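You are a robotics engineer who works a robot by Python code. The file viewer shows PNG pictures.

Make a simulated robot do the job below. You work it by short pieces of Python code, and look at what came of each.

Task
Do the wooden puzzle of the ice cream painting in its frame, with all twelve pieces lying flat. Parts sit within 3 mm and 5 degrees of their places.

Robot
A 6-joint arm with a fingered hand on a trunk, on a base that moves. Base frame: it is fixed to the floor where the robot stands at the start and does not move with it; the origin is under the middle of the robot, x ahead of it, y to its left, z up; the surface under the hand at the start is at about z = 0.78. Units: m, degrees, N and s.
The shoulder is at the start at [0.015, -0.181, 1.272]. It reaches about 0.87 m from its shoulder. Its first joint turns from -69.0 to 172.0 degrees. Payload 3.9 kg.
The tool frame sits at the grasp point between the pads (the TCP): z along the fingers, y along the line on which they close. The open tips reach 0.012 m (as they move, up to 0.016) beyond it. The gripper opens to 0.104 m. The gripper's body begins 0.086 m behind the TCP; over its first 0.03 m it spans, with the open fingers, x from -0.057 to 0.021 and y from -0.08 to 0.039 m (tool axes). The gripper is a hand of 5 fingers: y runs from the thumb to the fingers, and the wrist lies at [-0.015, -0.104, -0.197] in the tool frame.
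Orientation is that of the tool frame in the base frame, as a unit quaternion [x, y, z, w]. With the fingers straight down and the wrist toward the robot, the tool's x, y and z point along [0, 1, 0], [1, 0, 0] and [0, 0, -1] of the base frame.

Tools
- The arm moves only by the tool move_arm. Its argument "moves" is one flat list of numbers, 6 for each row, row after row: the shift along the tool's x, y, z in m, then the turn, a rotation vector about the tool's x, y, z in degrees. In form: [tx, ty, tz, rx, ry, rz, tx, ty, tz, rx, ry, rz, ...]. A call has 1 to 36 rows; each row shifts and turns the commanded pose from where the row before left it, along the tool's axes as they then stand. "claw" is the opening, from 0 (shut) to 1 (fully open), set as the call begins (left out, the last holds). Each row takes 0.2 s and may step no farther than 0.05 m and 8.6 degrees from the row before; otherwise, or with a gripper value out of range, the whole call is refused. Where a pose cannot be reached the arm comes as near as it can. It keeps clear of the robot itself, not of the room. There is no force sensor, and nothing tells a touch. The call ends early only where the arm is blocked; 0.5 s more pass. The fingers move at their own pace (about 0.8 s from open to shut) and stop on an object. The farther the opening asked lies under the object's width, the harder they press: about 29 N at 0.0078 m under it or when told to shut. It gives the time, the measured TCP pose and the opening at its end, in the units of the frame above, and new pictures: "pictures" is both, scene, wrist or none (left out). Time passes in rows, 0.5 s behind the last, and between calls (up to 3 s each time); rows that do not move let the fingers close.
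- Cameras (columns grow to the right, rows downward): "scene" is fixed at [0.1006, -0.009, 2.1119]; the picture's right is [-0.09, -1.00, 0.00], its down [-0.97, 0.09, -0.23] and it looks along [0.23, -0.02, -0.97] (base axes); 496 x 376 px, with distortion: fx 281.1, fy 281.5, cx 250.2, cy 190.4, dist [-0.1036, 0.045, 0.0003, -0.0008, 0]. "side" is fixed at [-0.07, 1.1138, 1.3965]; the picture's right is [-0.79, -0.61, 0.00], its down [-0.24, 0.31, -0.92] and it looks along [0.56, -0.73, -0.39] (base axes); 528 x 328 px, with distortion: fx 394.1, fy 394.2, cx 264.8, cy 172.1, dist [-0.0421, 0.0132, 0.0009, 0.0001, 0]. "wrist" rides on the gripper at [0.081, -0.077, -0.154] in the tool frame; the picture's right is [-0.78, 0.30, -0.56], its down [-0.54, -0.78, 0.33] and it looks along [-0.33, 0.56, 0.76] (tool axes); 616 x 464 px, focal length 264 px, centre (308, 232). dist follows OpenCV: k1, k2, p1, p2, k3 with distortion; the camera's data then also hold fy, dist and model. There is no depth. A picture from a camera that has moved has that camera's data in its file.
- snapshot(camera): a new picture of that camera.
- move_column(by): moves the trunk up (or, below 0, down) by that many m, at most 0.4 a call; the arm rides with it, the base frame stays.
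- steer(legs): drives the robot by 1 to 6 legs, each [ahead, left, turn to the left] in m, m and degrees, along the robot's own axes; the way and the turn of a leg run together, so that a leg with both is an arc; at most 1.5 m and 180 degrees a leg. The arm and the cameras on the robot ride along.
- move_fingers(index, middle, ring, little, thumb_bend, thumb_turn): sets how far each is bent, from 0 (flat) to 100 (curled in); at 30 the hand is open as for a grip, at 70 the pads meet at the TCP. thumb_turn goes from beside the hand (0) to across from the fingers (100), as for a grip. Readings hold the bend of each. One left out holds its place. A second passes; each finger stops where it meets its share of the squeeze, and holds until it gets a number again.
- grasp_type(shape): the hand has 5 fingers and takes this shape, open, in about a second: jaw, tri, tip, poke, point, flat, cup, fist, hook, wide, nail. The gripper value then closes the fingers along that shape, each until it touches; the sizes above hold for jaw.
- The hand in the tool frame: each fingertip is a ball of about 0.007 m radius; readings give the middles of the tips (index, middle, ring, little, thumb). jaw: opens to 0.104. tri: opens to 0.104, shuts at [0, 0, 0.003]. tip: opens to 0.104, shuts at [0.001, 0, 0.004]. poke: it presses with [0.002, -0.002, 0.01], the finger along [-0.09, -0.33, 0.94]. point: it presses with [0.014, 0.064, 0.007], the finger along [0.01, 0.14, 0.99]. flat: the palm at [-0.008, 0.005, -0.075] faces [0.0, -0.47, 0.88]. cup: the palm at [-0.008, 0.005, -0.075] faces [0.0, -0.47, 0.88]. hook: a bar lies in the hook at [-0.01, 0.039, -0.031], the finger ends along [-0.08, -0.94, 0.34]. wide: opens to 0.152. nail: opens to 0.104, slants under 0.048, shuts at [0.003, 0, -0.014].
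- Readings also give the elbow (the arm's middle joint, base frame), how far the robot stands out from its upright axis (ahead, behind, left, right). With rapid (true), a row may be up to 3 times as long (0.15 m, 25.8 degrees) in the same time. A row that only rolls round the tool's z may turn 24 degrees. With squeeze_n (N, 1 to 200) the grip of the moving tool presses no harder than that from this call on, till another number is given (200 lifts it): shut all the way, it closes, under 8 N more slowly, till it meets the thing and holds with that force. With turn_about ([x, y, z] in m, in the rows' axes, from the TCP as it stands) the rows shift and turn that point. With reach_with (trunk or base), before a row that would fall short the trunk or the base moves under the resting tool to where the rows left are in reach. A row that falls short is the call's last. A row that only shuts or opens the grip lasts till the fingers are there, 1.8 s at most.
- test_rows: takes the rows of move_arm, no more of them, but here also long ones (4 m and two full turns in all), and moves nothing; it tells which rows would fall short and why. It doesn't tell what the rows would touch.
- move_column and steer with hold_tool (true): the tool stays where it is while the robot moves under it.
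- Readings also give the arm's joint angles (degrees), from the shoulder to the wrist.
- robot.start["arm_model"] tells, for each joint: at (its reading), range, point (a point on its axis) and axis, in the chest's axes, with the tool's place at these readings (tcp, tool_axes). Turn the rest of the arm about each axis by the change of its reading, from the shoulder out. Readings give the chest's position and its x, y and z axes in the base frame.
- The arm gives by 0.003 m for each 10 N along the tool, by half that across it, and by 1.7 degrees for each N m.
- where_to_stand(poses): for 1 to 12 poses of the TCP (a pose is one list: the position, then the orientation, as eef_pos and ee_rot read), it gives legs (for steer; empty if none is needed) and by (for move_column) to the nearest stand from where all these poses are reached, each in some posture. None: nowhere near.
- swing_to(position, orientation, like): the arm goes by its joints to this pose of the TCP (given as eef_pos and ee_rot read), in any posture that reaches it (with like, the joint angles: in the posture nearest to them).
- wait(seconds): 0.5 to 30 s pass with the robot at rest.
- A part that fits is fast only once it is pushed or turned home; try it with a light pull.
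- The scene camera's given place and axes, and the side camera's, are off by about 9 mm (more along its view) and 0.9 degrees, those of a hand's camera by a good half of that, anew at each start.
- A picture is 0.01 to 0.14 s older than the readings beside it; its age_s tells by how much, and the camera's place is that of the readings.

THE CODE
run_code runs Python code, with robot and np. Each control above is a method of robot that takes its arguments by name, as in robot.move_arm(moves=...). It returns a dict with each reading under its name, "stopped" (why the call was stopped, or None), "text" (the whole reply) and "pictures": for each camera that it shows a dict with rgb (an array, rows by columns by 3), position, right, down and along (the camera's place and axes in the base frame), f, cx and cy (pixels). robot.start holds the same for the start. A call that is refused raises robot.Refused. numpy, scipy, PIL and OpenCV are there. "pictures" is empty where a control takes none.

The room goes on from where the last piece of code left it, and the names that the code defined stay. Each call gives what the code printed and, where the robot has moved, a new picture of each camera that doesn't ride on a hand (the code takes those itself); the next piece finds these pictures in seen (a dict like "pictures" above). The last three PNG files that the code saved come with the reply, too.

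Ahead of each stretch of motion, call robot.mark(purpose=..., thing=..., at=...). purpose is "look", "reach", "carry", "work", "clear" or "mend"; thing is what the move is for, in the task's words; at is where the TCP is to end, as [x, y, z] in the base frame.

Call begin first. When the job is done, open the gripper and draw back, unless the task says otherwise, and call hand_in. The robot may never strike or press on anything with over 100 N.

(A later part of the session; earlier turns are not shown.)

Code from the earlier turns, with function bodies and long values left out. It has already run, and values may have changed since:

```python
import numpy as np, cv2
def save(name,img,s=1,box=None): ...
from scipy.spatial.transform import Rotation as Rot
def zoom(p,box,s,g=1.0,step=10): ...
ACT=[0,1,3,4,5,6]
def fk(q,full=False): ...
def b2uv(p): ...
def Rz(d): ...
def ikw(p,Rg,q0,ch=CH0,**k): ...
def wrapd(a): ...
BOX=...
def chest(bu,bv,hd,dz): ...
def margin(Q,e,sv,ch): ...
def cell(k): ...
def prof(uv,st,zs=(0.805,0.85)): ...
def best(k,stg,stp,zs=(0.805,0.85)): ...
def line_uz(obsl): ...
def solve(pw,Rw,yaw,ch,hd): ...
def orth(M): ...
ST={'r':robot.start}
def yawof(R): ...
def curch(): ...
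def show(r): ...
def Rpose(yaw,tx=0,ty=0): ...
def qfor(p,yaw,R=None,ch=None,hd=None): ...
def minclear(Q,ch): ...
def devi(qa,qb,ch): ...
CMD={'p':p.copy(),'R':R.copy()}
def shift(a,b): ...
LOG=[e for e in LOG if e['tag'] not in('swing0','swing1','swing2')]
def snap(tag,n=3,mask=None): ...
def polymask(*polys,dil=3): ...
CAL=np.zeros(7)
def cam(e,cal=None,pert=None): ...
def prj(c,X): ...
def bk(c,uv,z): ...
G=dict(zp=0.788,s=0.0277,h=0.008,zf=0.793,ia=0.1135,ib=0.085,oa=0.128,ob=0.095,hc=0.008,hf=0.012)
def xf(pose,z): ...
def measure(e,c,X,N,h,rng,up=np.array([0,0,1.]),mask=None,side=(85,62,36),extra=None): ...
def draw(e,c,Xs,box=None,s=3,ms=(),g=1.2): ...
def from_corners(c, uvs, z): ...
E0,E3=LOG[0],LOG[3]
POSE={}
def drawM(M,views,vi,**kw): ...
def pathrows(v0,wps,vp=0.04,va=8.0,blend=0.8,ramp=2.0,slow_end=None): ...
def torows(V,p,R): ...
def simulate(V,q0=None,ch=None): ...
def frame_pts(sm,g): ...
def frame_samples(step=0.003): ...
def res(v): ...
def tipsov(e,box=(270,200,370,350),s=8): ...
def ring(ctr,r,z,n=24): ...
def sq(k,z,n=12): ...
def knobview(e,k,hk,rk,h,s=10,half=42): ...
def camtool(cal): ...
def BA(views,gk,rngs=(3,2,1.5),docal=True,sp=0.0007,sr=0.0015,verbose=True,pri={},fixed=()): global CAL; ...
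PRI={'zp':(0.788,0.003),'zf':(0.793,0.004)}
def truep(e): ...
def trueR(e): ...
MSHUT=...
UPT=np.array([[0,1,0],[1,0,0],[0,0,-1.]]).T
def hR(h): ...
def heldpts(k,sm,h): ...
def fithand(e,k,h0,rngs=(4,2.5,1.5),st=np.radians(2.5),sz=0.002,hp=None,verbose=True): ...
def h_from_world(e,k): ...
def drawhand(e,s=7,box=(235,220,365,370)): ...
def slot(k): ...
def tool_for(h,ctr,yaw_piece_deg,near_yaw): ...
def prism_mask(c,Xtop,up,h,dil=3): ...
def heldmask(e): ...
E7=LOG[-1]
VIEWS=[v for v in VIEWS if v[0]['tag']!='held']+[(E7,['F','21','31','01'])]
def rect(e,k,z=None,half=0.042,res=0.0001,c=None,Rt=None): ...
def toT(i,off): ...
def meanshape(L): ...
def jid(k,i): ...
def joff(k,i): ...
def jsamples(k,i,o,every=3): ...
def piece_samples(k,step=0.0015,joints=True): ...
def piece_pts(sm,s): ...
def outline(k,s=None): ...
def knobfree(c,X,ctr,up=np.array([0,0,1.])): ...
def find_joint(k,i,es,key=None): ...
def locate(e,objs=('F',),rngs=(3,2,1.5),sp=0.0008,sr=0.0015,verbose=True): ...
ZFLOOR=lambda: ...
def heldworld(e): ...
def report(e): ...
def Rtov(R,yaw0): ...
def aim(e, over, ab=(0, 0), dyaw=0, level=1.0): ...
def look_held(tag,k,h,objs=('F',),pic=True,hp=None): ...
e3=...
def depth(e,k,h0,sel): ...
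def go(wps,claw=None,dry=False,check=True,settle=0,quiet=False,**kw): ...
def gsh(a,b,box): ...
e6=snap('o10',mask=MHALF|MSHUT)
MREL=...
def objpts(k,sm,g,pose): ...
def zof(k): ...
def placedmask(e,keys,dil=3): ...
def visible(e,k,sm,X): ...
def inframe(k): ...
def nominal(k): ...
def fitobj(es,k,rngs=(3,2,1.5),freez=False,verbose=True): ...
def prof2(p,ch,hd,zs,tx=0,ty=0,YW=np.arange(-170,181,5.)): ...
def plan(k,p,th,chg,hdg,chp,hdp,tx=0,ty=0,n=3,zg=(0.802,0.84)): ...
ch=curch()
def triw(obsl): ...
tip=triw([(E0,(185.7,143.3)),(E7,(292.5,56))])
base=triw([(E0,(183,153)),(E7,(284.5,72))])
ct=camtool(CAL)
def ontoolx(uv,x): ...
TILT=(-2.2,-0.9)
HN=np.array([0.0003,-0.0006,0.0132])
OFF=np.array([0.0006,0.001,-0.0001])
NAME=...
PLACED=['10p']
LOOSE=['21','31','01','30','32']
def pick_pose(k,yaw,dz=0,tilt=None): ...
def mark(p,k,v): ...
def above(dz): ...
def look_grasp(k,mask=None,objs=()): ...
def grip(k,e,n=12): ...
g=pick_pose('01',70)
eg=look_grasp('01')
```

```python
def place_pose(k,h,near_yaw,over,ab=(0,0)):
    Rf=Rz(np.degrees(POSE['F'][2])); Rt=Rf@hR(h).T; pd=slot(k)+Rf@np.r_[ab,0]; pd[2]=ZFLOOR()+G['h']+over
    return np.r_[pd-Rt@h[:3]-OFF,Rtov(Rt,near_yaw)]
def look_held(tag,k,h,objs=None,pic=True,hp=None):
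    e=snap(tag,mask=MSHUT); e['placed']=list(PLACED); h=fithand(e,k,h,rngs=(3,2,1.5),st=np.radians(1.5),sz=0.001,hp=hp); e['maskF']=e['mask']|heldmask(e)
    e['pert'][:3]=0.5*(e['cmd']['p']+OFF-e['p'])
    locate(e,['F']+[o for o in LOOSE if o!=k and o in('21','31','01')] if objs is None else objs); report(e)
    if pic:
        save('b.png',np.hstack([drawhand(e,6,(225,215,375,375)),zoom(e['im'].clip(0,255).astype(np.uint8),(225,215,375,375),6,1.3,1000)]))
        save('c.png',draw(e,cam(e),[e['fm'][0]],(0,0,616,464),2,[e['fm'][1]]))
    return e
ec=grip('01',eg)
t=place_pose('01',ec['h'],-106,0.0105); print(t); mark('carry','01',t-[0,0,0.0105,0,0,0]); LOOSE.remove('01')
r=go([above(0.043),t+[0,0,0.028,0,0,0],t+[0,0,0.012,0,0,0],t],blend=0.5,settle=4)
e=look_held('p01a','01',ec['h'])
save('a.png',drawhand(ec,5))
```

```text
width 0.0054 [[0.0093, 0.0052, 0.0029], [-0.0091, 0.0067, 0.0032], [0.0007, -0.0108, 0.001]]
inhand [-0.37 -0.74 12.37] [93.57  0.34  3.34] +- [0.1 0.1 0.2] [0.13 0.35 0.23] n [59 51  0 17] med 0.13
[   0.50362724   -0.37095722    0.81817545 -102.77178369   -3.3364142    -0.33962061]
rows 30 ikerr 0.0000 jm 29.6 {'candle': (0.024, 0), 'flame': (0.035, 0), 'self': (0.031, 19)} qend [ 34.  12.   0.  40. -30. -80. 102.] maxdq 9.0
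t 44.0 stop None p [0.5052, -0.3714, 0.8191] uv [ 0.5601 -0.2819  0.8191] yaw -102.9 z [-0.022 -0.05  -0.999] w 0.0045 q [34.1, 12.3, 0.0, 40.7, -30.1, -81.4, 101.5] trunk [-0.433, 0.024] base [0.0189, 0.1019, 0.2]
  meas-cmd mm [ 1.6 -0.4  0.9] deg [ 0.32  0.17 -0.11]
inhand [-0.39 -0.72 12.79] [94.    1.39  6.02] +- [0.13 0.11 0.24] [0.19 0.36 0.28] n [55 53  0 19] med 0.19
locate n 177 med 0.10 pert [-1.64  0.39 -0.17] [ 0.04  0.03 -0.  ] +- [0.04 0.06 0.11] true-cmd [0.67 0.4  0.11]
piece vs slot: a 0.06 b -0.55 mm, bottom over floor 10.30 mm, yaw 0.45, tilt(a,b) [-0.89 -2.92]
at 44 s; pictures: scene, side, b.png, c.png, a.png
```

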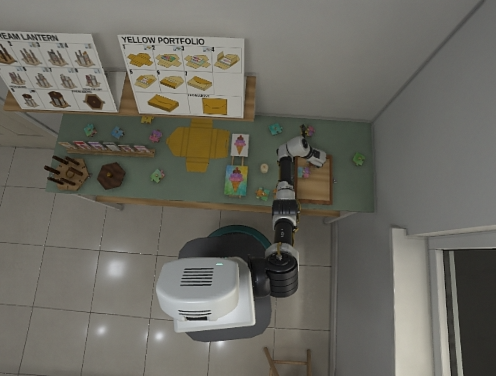

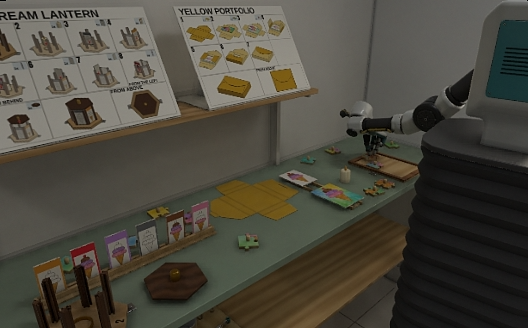

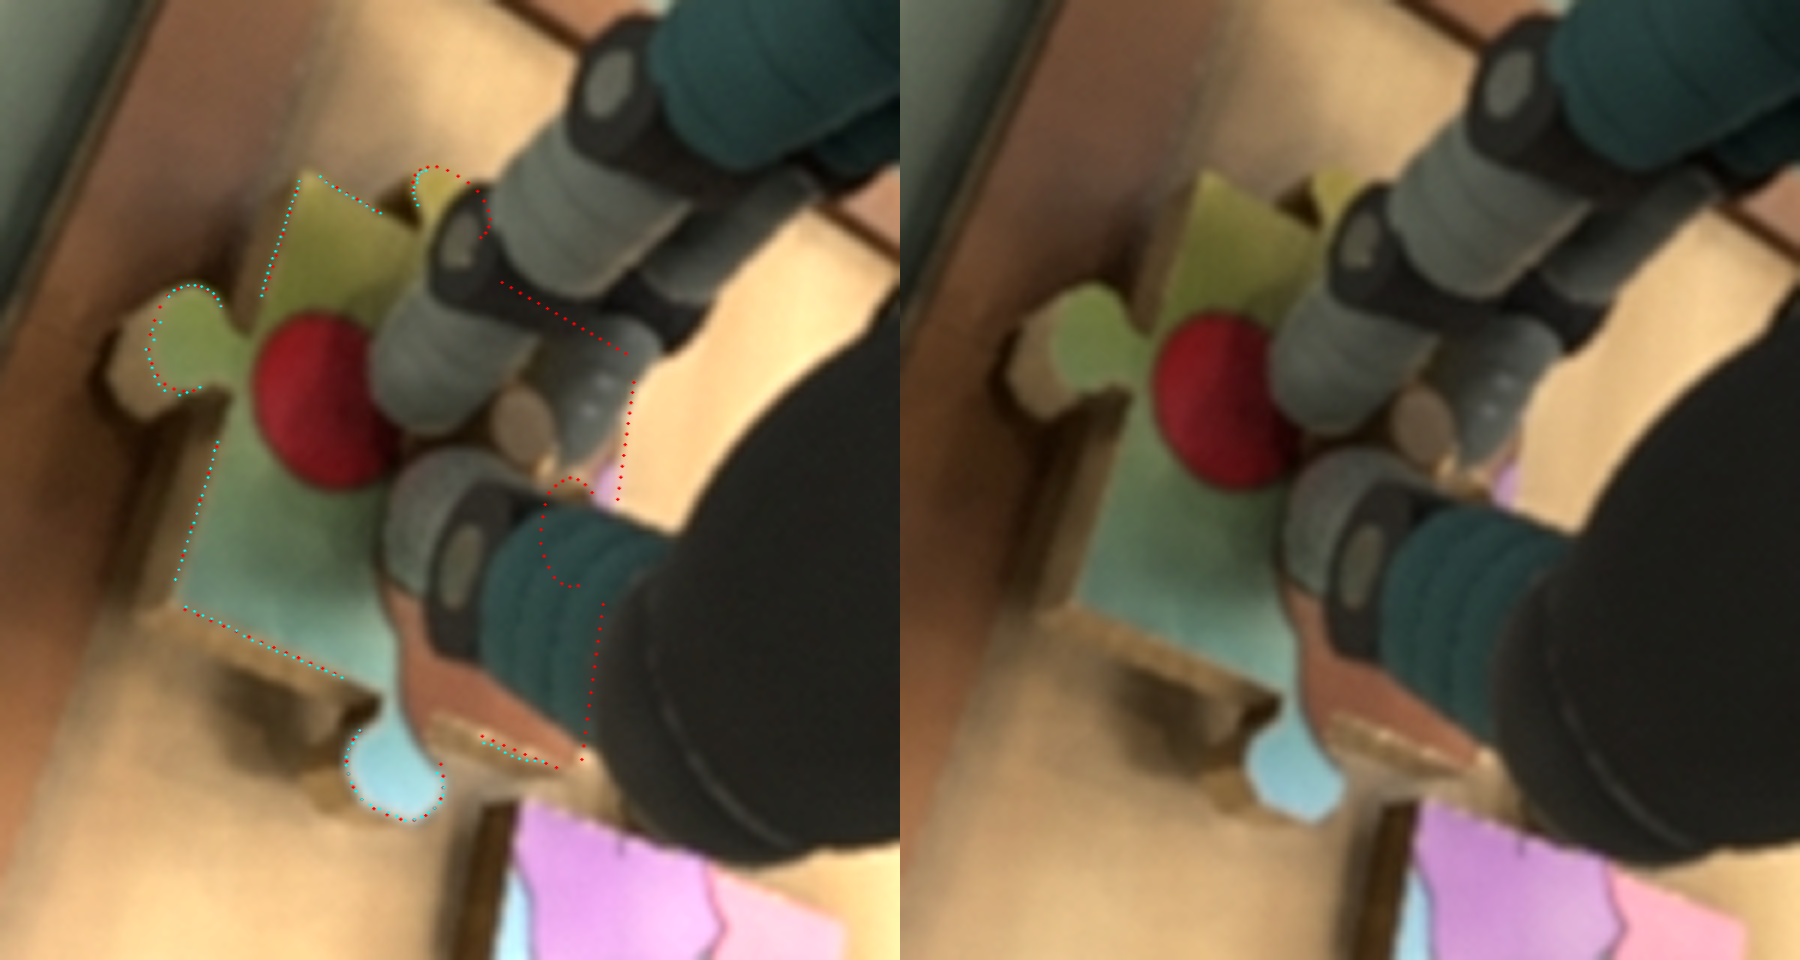

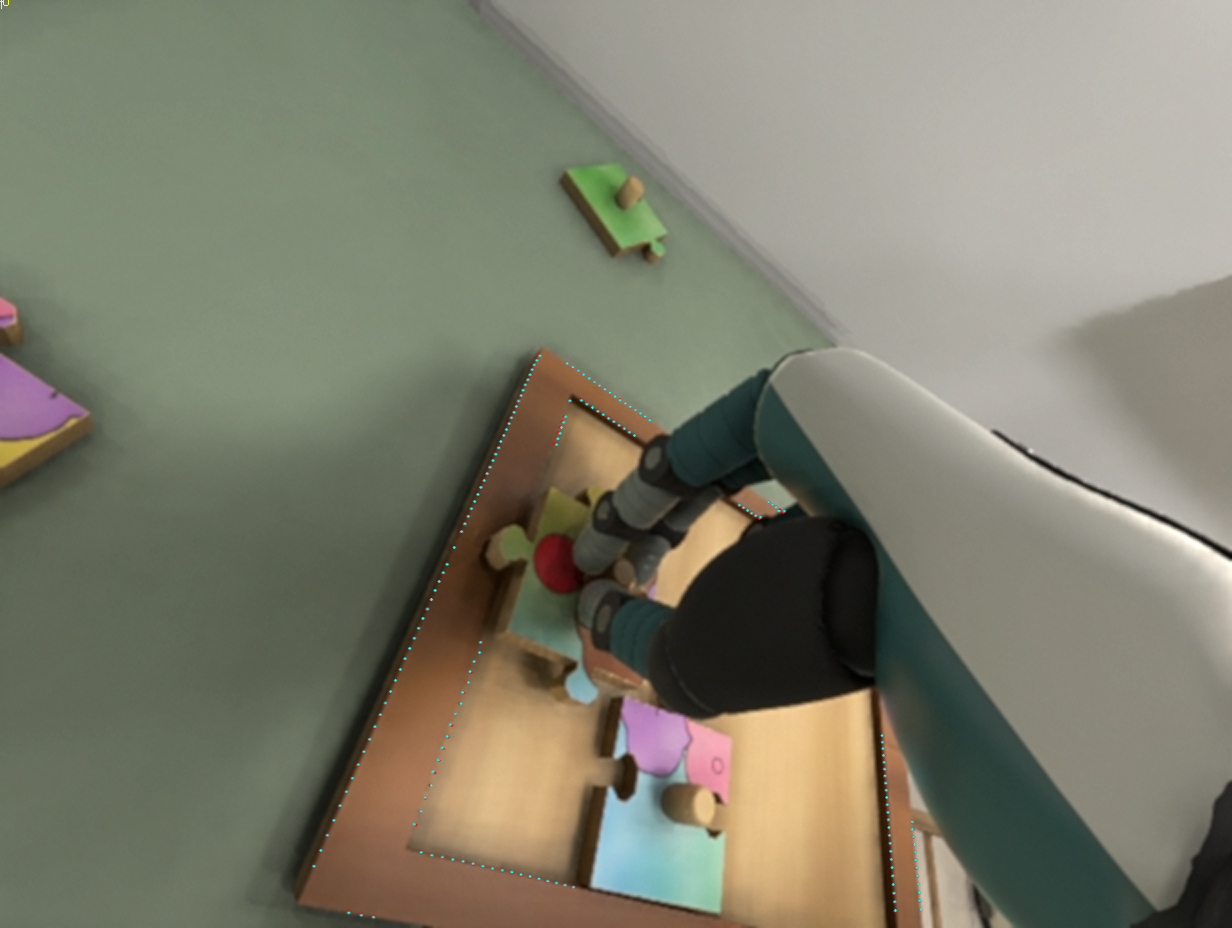

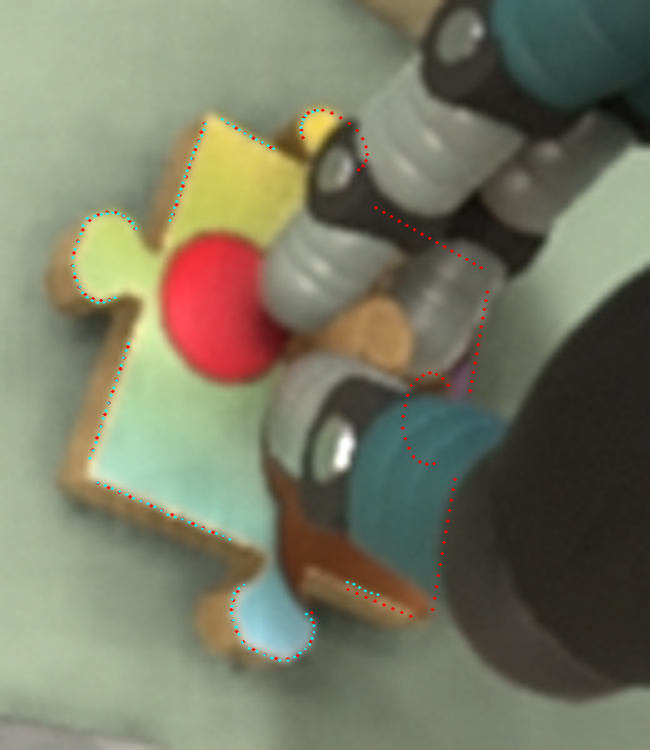

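```python
E01=e
VIEWS+=[(e3,['F','21','31']),(e6,['F','10p']),(E01,['F','10p','30'])]
gk=['zp','s','zf','ia','ib','oa','ob','ot','zq']
M=BA(VIEWS,gk,pri=PRI,rngs=(2,1.5)); print(inframe('10p'))
for x in(ec,E01):
    for rngs in((2,1.2,1.0),):
        fithand(x,'01',x['h'],rngs=rngs,st=np.radians(5),sz=0.003)
report(E01)
save('b.png',np.hstack([drawhand(x,9,(235,232,335,360)) for x in(ec,E01)]))
```

```text
cal [-3.08  8.27 11.8 ] [-0.662 -0.202  0.248] 0.001 +- [0.31 0.35 0.79]
{'zp': '788.50+-0.81', 's': '26.63+-0.03', 'zf': '791.65+-0.81', 'ia': '108.00+-0.14', 'ib': '81.23+-0.11', 'oa': '127.54+-0.16', 'ob': '94.83+-0.12', 'ot': '127.91+-0.16', 'zq': '795.01+-0.82'}
tri [ 0.07  0.18 -0.2 ] [-0.088  0.063  0.008] true-cmd 
swing [ 0.75  0.2  -0.68] [ 0.034 -0.06  -0.053] true-cmd 
h10 [ 0.07 -0.4   0.24] [-0.031  0.028  0.068] true-cmd [ 1.36  0.89 -0.7 ]
g10 [-0.2   0.35 -0.27] [ 0.004 -0.001 -0.001] true-cmd [ 1.87  0.76 -1.03]
p10a [ 0.11 -1.2   0.43] [ 0.029 -0.012  0.019] true-cmd [ 1.23  1.31 -0.1 ]
p10e1 [-0.11  1.11  0.21] [ 0.042  0.03  -0.006] true-cmd [0.09 0.21 0.54]
o10 [-0.19 -0.69  0.18] [ 0.047 -0.025 -0.042] true-cmd [ 0.65 -0.03  0.11]
p01a [-0.93  0.04 -0.02] [ 0.03  -0.005 -0.03 ] true-cmd [1.38 0.05 0.26]
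[('p10a', '31', 139, 0.18), ('p10a', '01', 148, 0.17), ('p10e1', 'F', 141, 0.06), ('p10e1', '21', 147, 0.16), ('p10e1', '31', 106, 0.16), ('o10', 'F', 135, 0.05), ('o10', '10p', 82, 0.12), ('p01a', 'F', 176, 0.1), ('p01a', '10p', 120, 0.12), ('p01a', '30', 122, 0.11)]
{'01': ([0.4709, -0.1972], 166.44), '10': ([0.317, -0.5452], -168.82), '10p': ([0.459, -0.3092], -8.59), '21': ([0.3644, -0.1773], -92.11), '30': ([0.5037, -0.607], -127.71), '31': ([0.3708, -0.0986], 64.72), '32': ([0.7038, -0.199], -165.1), 'F': ([0.4242, -0.3574], -9.38)}
[-0.52301509 -0.76294116  0.79096398]
inhand [-0.52 -0.42 12.76] [93.33  0.43  3.42] +- [0.1  0.09 0.2 ] [0.13 0.34 0.22] n [59 44  0 17] med 0.12
inhand [-0.58 -0.36 13.28] [93.78  1.46  6.08] +- [0.12 0.11 0.23] [0.17 0.35 0.26] n [54 52  0 19] med 0.18
piece vs slot: a 0.18 b -0.44 mm, bottom over floor 10.52 mm, yaw 0.38, tilt(a,b) [-1.   -2.97]
at 44 s; pictures: b.png
```

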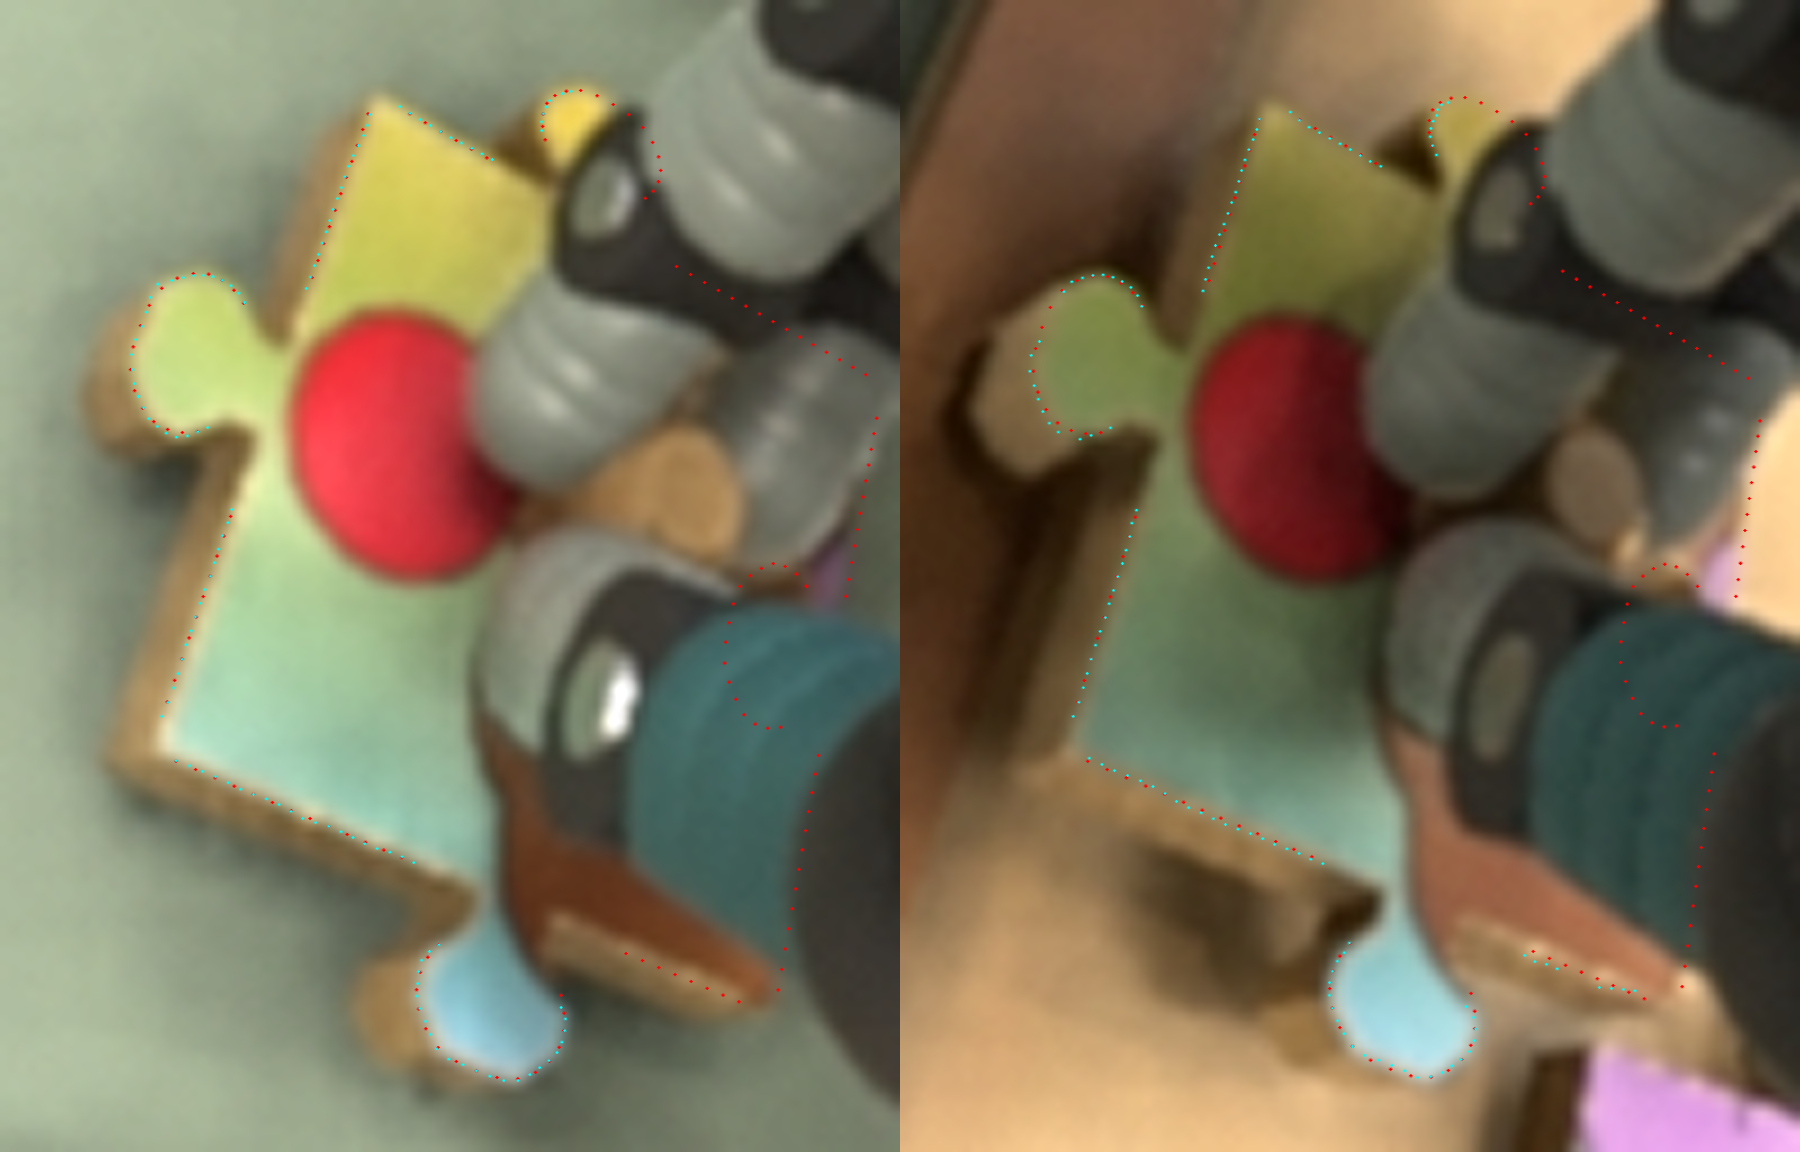

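```python
ZFLOOR=lambda:G['zq']-0.008
OFF=np.array([0.0008,0.0002,0.0002])
report(E01)
v=aim(E01,0.0065,(-0.00005,0)); print(v)
r=go([v],vp=0.003,va=2,ramp=1,settle=4,quiet=True)
e=look_held('p01b','01',E01['h'],('F','10p','30'))
```

```text
piece vs slot: a 0.18 b -0.44 mm, bottom over floor 10.16 mm, yaw 0.38, tilt(a,b) [-1.   -2.97]
[   0.50381812   -0.3698567     0.81446307 -103.1643605    -6.35684534   -1.16530615]
inhand [-0.4  -0.59 13.16] [91.65  1.53  6.53] +- [0.11 0.11 0.24] [0.18 0.36 0.29] n [54 55  0 15] med 0.15
locate n 402 med 0.11 pert [-0.41  0.2   0.63] [ 0.11 -0.04  0.01] +- [0.04 0.04 0.07] true-cmd [0.61 1.01 1.12]
piece vs slot: a -0.72 b 0.96 mm, bottom over floor 7.45 mm, yaw -1.87, tilt(a,b) [-0.3  -0.08]
at 46 s; pictures: scene, side, b.png, c.png
```

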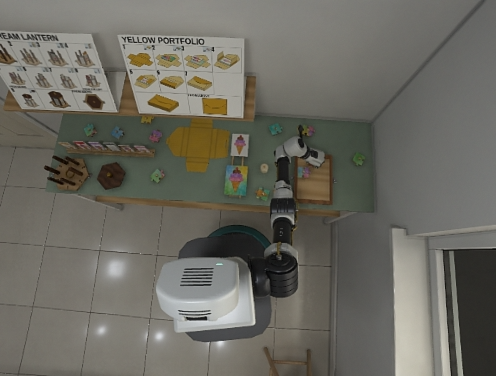

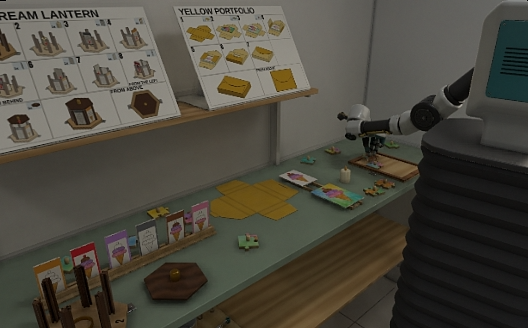

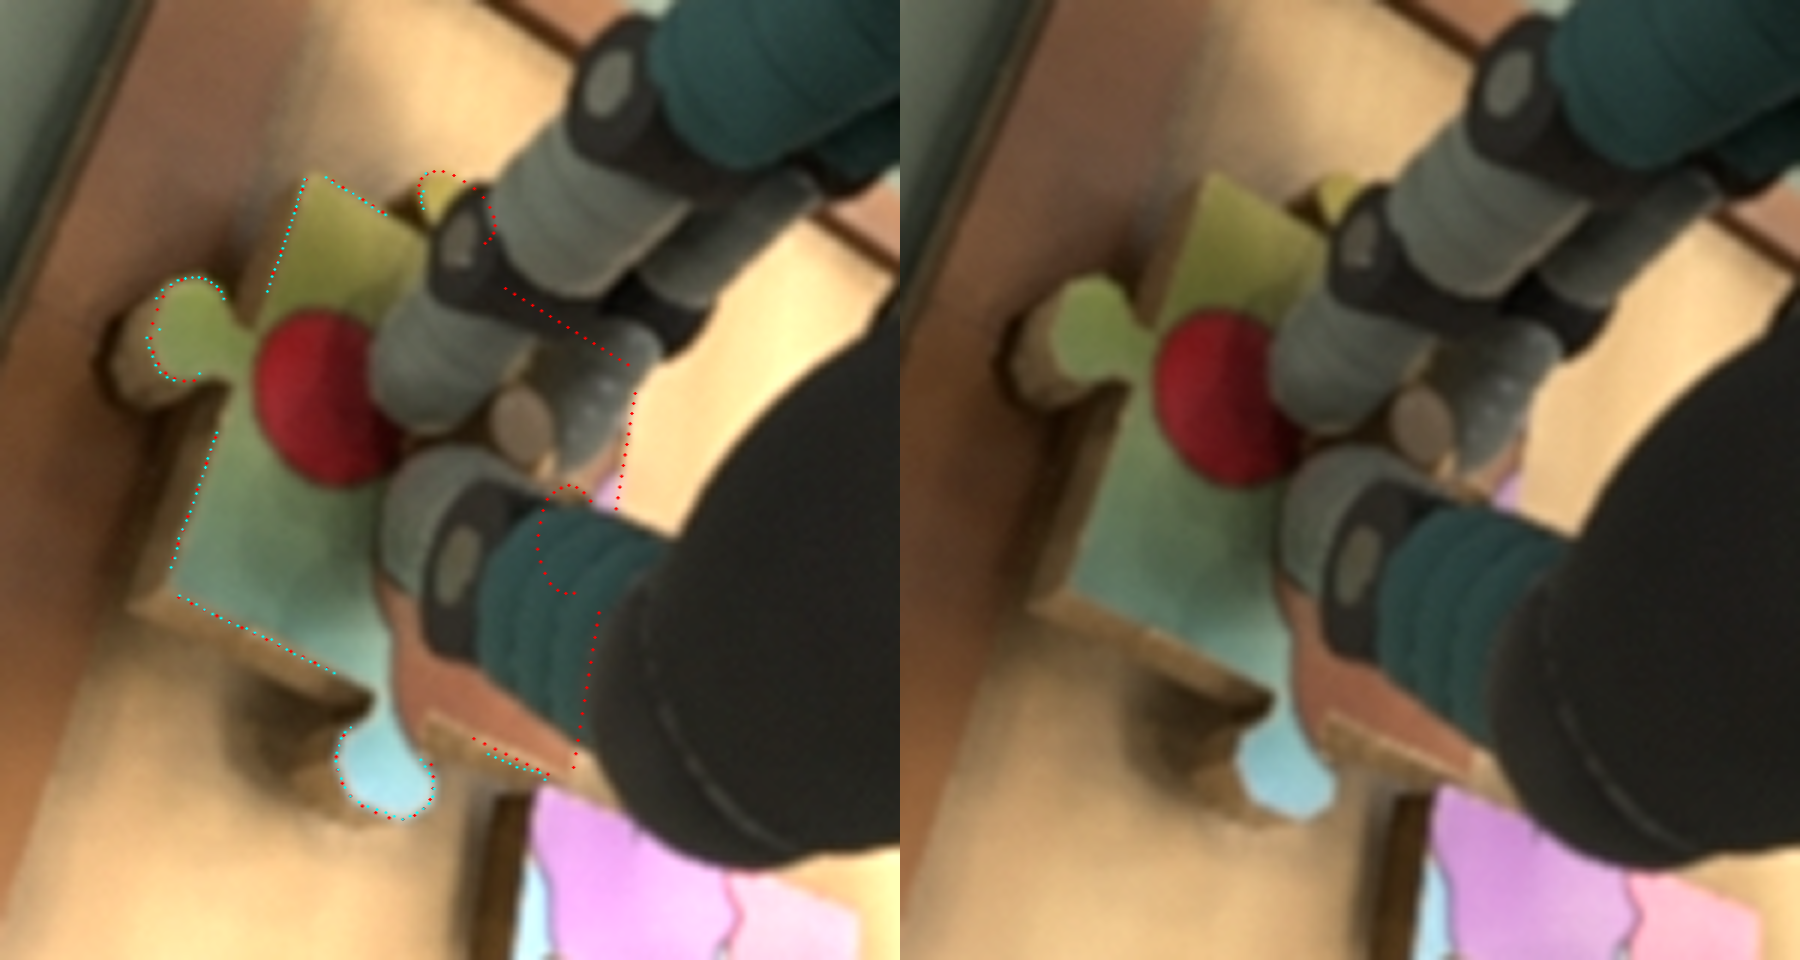

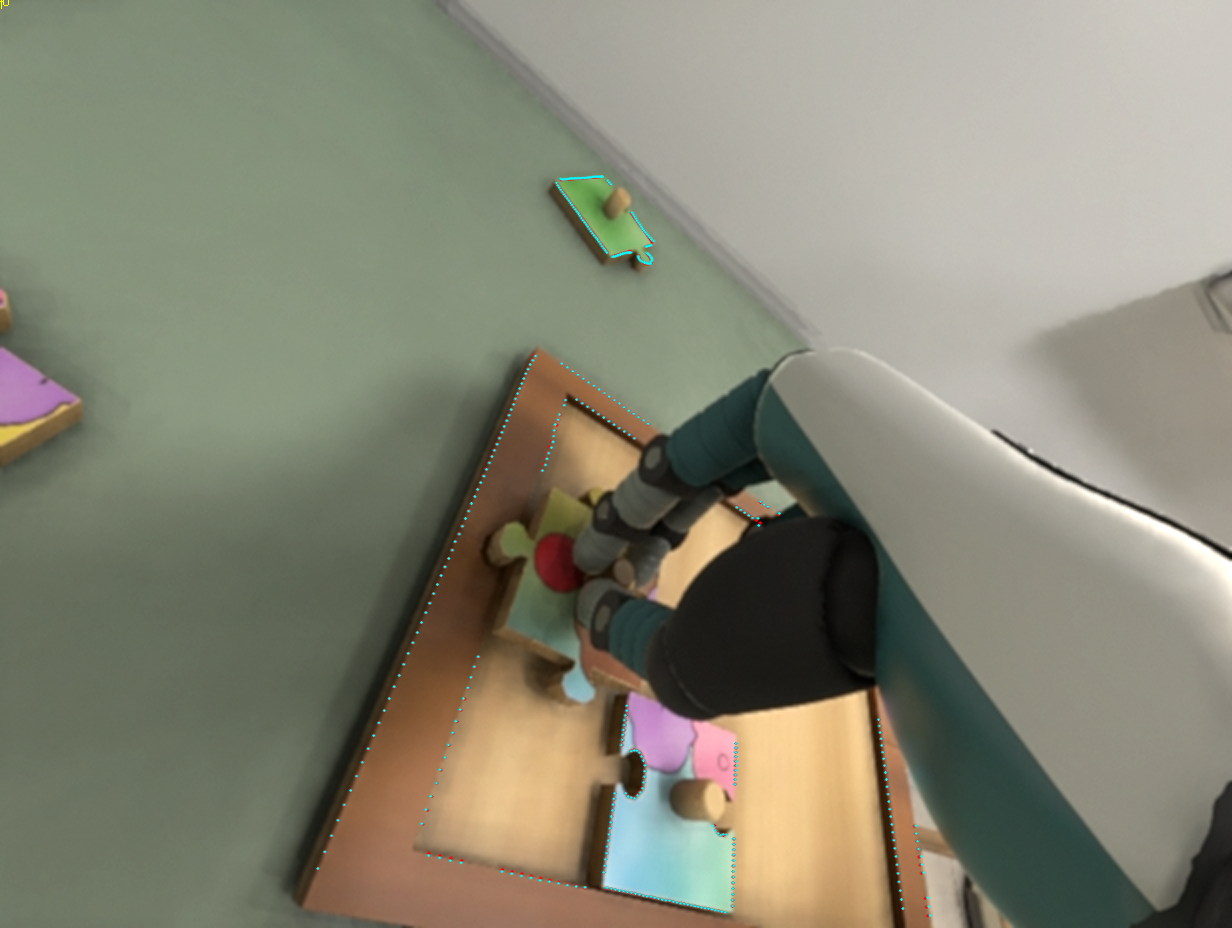

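```python
locate(e,('F','30')); report(e)
old=POSE['10p'].copy(); fitobj([e],'10p'); now=POSE['10p'].copy(); POSE['10p']=old.copy(); locate(E01,('F','30')); fitobj([E01],'10p'); POSE['10p']=now
e2=look_held('p01c','01',e['h'],('F','30'),pic=False)
print(e['tips'][[0,1,4]],E01['tips'][[0,1,4]])
save('b.png',np.hstack([zoom(x['im'].astype(np.uint8),(290,320,350,380),14,1.2) for x in(E01,e)]))
```

```text
locate n 300 med 0.12 pert [-0.45  0.08  0.54] [ 0.11 -0.01  0.02] +- [0.05 0.08 0.12] true-cmd [0.56 0.88 1.04]
piece vs slot: a -0.75 b 0.83 mm, bottom over floor 7.37 mm, yaw -1.86, tilt(a,b) [-0.28 -0.07]
10p [-0.51 -0.92  0.88] dz 0.00 +- [0.03 0.03 0.07 0.  ] n 153 med 0.09
locate n 298 med 0.11 pert [-0.94  0.02 -0.05] [ 0.03  0.   -0.02] +- [0.04 0.04 0.1 ] true-cmd [1.37 0.03 0.24]
10p [-0.52 -0.82  0.83] dz -0.00 +- [0.03 0.03 0.07 0.  ] n 174 med 0.10
inhand [-0.39 -0.61 13.13] [91.66  1.53  6.52] +- [0.11 0.12 0.24] [0.17 0.35 0.29] n [54 56  0 15] med 0.16
locate n 300 med 0.12 pert [-0.45  0.08  0.53] [ 0.1  -0.01  0.02] +- [0.04 0.08 0.12] true-cmd [0.56 0.89 1.03]
piece vs slot: a -0.74 b 0.85 mm, bottom over floor 7.38 mm, yaw -1.85, tilt(a,b) [-0.28 -0.06]
[[ 0.0097  0.0057  0.0035]
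 [-0.0079  0.0076  0.0044]
 [ 0.0009 -0.0103  0.0016]] [[ 0.0093  0.0052  0.0029]
 [-0.008   0.0081  0.0043]
 [-0.0004 -0.0109  0.0019]]
at 46 s; pictures: b.png
```

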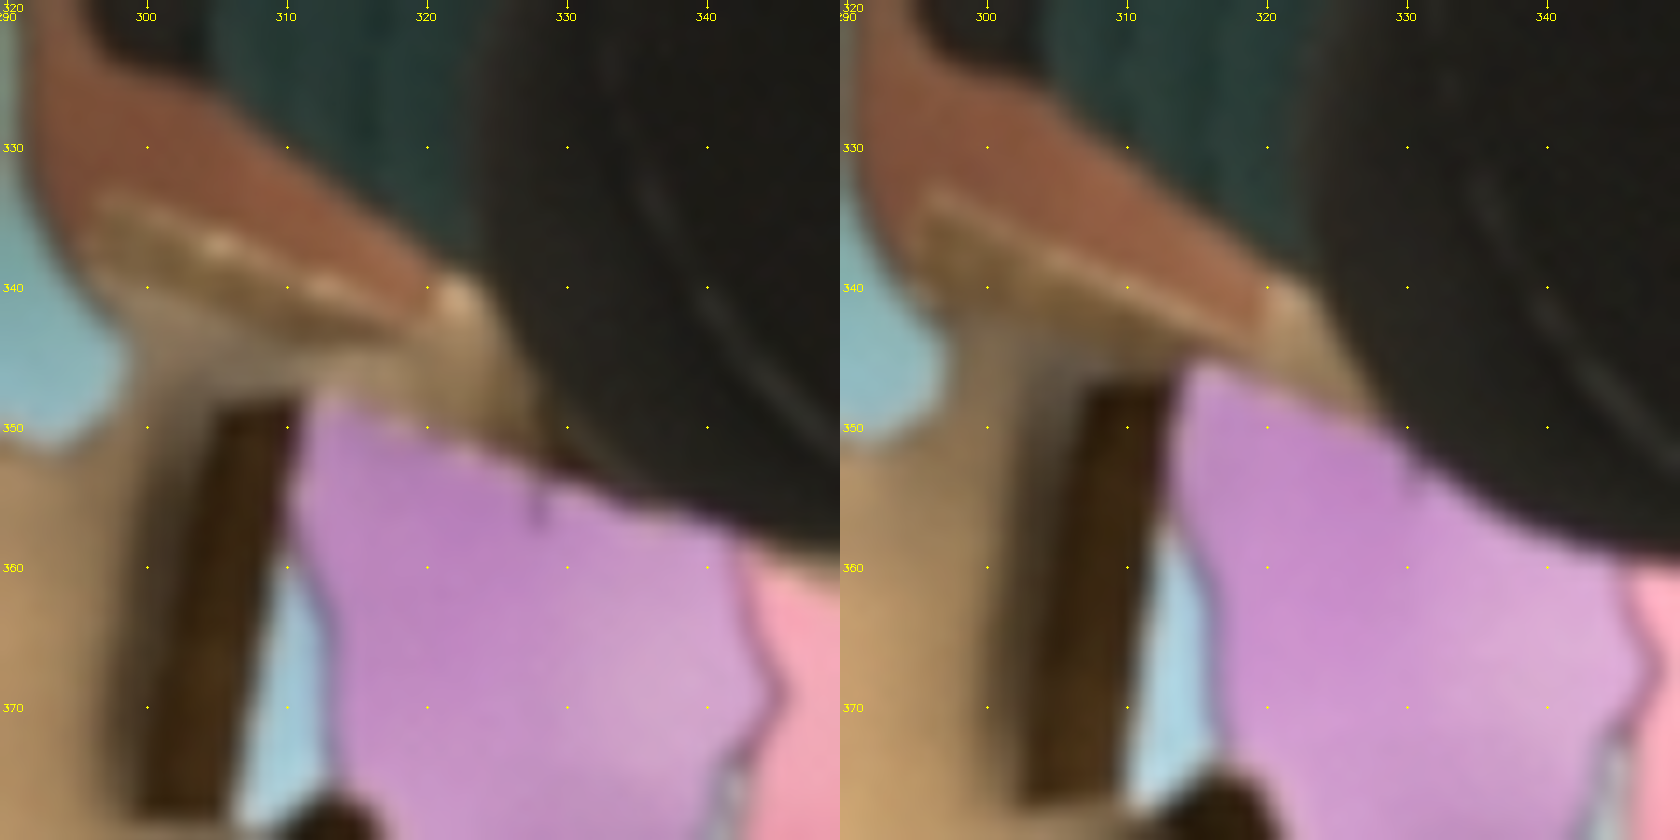

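```python
def jerr(xs):
    ch=curch(); prev=None
    for x in xs:
        qc,_=ikw(x['cmd']['p'],x['cmd']['R'],x['q'],ch,it=100)
        pp,RR,pts,axs,_=fk(qc,True); J=np.array([np.r_[np.cross(axs[i],pp-pts[i]),axs[i]] for i in ACT]).T
        dp=truep(x)-x['cmd']['p']; dw=Rot.from_matrix(trueR(x)@x['cmd']['R'].T).as_rotvec()
        er=np.degrees(np.linalg.solve(J,np.r_[ch[1].T@dp,ch[1].T@dw]))
        if prev is not None: print(x['tag'],'dq',(qc-prev[0])[ACT].round(2),'d_err',(er-prev[1]).round(2),'dread',(x['q']-prev[2])[ACT].round(1),'| dp',(dp*1e3).round(2),np.degrees(dw).round(2))
        else: print(x['tag'],(dp*1e3).round(2),np.degrees(dw).round(2))
        prev=(qc,er,x['q'])
byt=lambda t:[x for x in LOG if x['tag']==t][-1]
for t in('p10e1','p10g','p10h'): x=byt(t); locate(x,('F','21','31'),verbose=False)
jerr([byt(t) for t in('p10e1','p10g','p10h')]); jerr([E01,e])
```

```text
p10e1 [0.09 0.21 0.54] [ 0.18 -0.14  0.27]
p10g dq [ 0.8  -0.98 -2.01 -0.58  0.38 -1.12] d_err [-0.09 -0.1   0.06 -0.13  0.34  0.12] dread [ 0.8 -1.1 -2.  -0.8  0.6 -0.9] | dp [ 0.68  0.61 -0.18] [ 0.13 -0.28  0.04]
p10h dq [ 0.18  0.03 -0.28  0.17 -0.33 -0.56] d_err [ 0.14  0.05 -0.21  0.11 -0.14 -0.14] dread [ 0.2  0.1 -0.5  0.3 -0.4 -0.7] | dp [0.68 0.1  0.03] [ 0.19 -0.24  0.09]
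p01a [1.37 0.03 0.24] [0.34 0.23 0.01]
p01b dq [ 1.98 -1.14 -5.47 -4.21  1.05  2.73] d_err [-0.7  -0.12  1.19 -0.37 -0.29 -0.08] dread [ 1.3 -1.3 -4.2 -4.6  0.7  2.6] | dp [0.56 0.88 1.04] [-0.06  0.11  0.25]
at 46 s; pictures: none, as the robot has not moved
```

```python
r=go([aim(e,0.0085,(0,0)),aim(e,0.0060,(0,0))],vp=0.0012,va=1,ramp=1,blend=0.3,settle=3,quiet=True)
ep=e
e=look_held('p01d','01',ep['h'],('F','30'))
jerr([ep,e]); print('eef-cmd',(e['pe']-e['cmd']['p'])*1e3)
```

```text
inhand [-1.5  -0.28 16.09] [83.96  2.42 10.8 ] +- [0.21 0.21 0.52] [0.36 0.7  0.36] n [27 33  0 10] med 0.22
locate n 290 med 0.12 pert [-0.62  0.03  1.33] [ 0.07  0.02 -0.07] +- [0.04 0.06 0.11] true-cmd [0.85 0.91 1.14]
piece vs slot: a -0.85 b -0.47 mm, bottom over floor 3.24 mm, yaw -8.01, tilt(a,b) [-1.29 -4.43]
p01b [0.56 0.88 1.04] [-0.06  0.11  0.25]
p01d dq [-0.63  0.09  0.71 -0.23  0.94 -1.52] d_err [ 0.    0.05  0.11  0.27 -0.05  0.24] dread [-0.6  0.2  0.7  0.1  1.  -1.3] | dp [0.85 0.91 1.14] [ 0.09 -0.17 -0.05]
eef-cmd [ 1.73436709 -0.23883676  1.30765381]
at 48 s; pictures: scene, side, b.png, c.png
```

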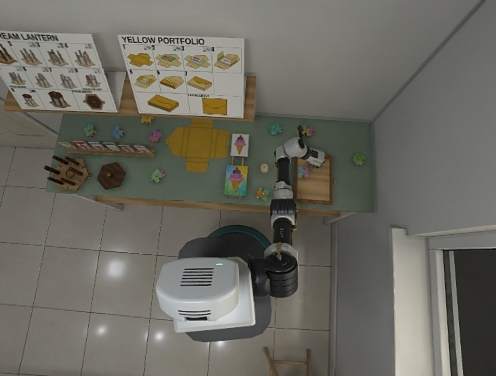

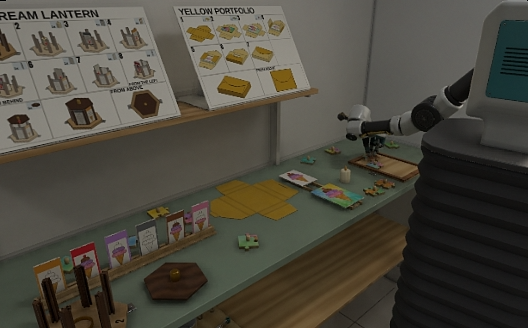

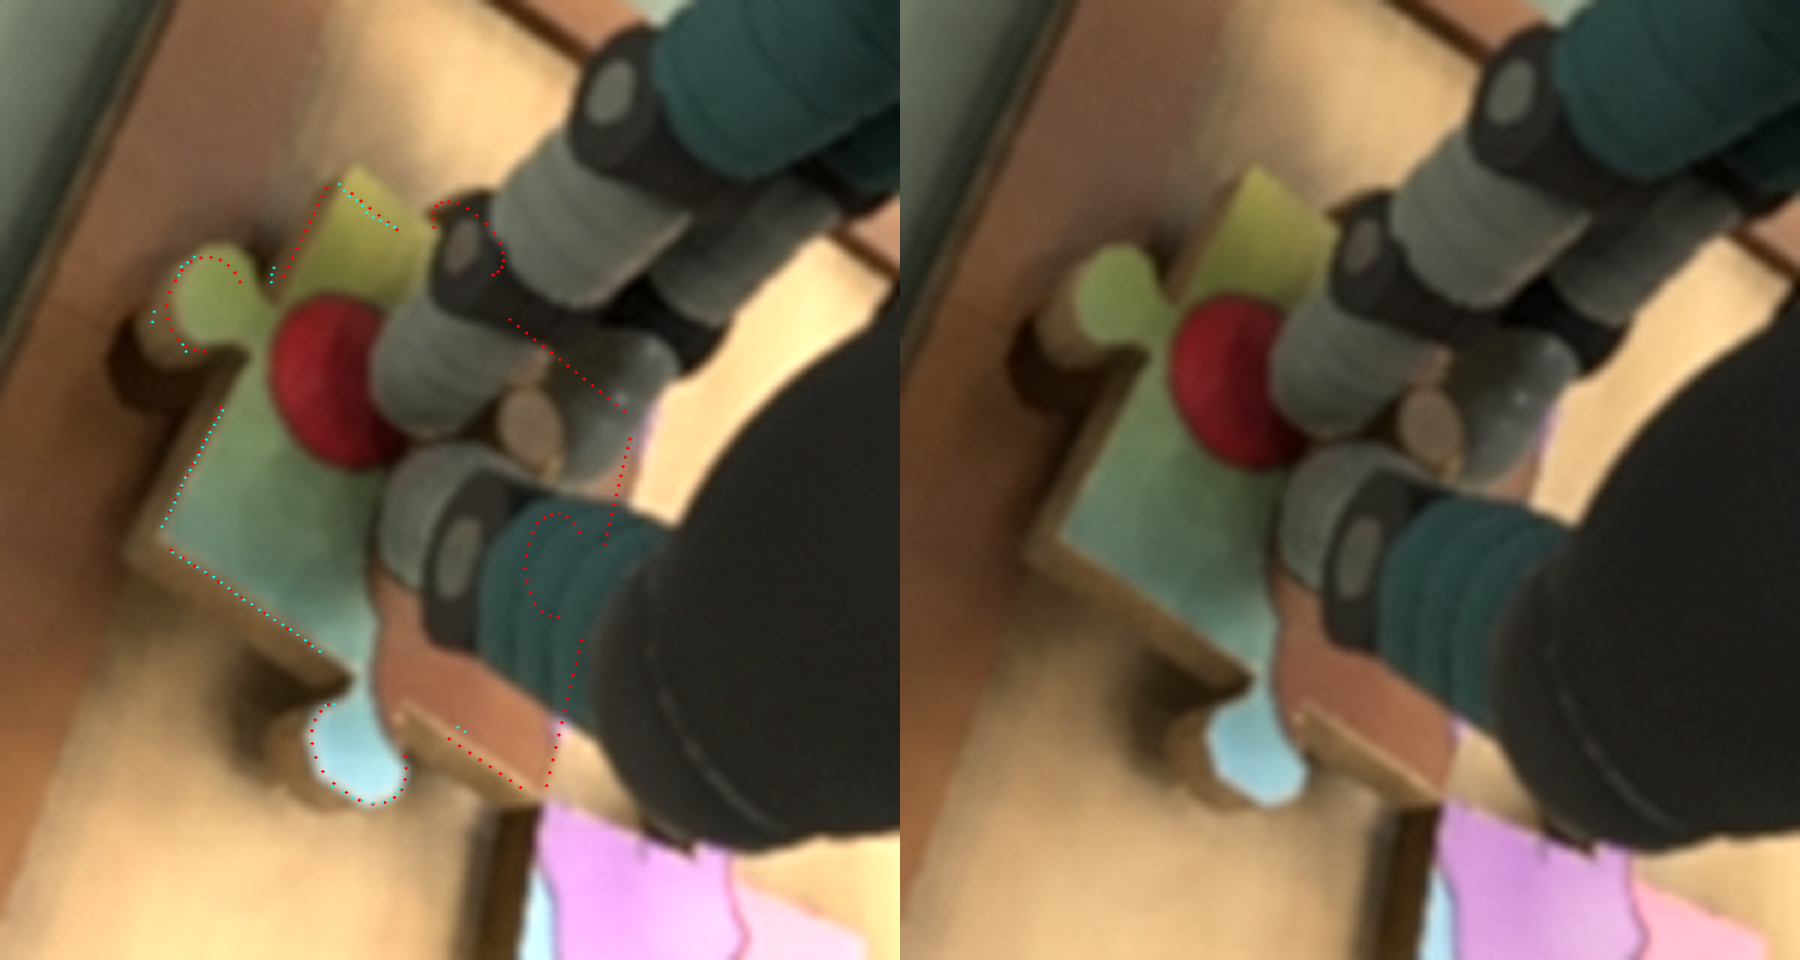

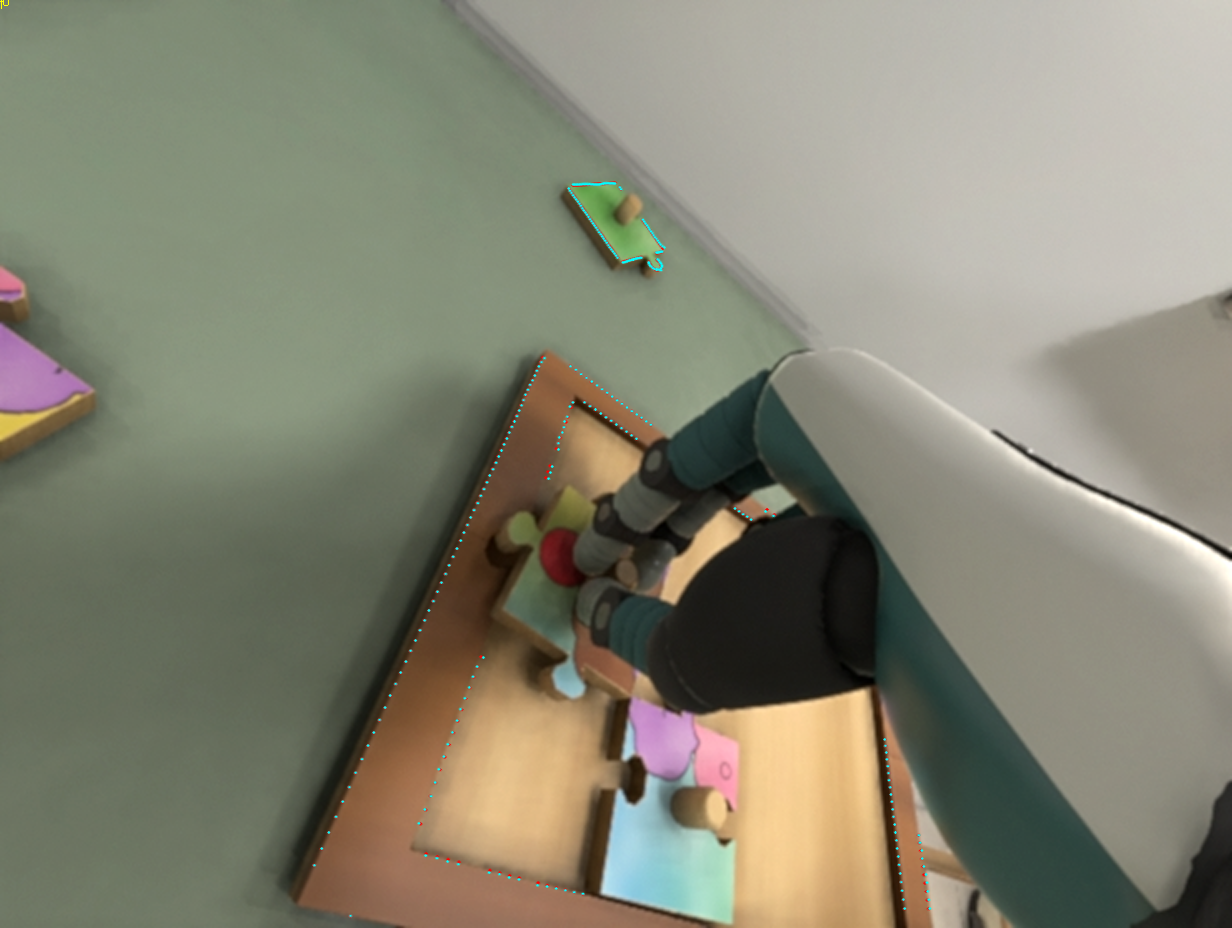

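```python
def fithand_multi(e,k,h0,dy=(-8,-4,0,4,8),dt=(-4,0,4),**kw):
    bestv=None
    for a in dy:
      for b in dt:
        h=h0.copy();h[3]+=np.radians(a);h[5]+=np.radians(b)
        try: h=fithand(e,k,h,verbose=False,rngs=(3,2,1.5),st=np.radians(5),sz=0.002)
        except Exception as ex: continue
        d=((prj(camtool(CAL),heldpts(k,e['hs'],h)[0])-e['hm']['u'])*e['hm']['n']).sum(1); sc=(e['hm']['wt']*np.exp(-d*d/0.3)).sum()
        if bestv is None or sc>bestv[0]: bestv=(sc,h)
    return fithand(e,k,bestv[1],rngs=(1.5,1.2),st=np.radians(5),sz=0.002)
h0=ep['h'].copy();h0[3]-=np.radians(8)
fithand_multi(e,'01',h0); report(e)
for x in (byt('c10'),byt('p10h'),ec,E01,ep,e): print(x['tag'],x['w'],(x['tips'][[0,1,4]]*1e3).round(1).tolist())
print(ST['r']['bend'])
save('b.png',np.hstack([drawhand(e,7,(235,220,365,370)),zoom(e['im'].astype(np.uint8),(270,235,345,320),12,2.2,1000)[:1020].copy().repeat(1,0) if False else cv2.resize(zoom(e['im'].astype(np.uint8),(270,235,345,320),12,2.2,1000),(926,1050))]))
save('c.png',np.hstack([zoom(x['im'].astype(np.uint8),(275,235,345,320),7,g,1000) for x,g in((byt('p10h'),1.3),(ec,1.3),(E01,2),(e,2))]))
```

```text
inhand [-1.34 -0.24 13.31] [83.4   2.19  6.47] +- [0.11 0.13 0.23] [0.16 0.2  0.29] n [59 56  8  8] med 0.13
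piece vs slot: a -0.62 b -0.21 mm, bottom over floor 6.01 mm, yaw -8.52, tilt(a,b) [-0.91 -0.11]
c10 0.0047 [[8.5, 5.5, 3.5], [-8.9, 6.8, 3.5], [1.0, -10.4, 2.6]]
p10h 0.0046 [[8.2, 6.2, 4.4], [-8.2, 5.7, 3.9], [1.0, -10.4, 2.6]]
c01 0.0054 [[9.3, 5.2, 2.9], [-9.1, 6.7, 3.2], [0.7, -10.8, 1.0]]
p01a 0.0045 [[9.3, 5.2, 2.9], [-8.0, 8.1, 4.3], [-0.4, -10.9, 1.9]]
p01b 0.0048 [[9.7, 5.7, 3.5], [-7.9, 7.6, 4.4], [0.9, -10.3, 1.6]]
p01d 0.0035 [[7.7, 3.7, 3.7], [-10.9, 7.0, 3.2], [0.9, -10.3, 1.6]]
[70.0, 70.0, 100.0, 100.0, 67.0, 100.0]
at 48 s; pictures: b.png, c.png
```

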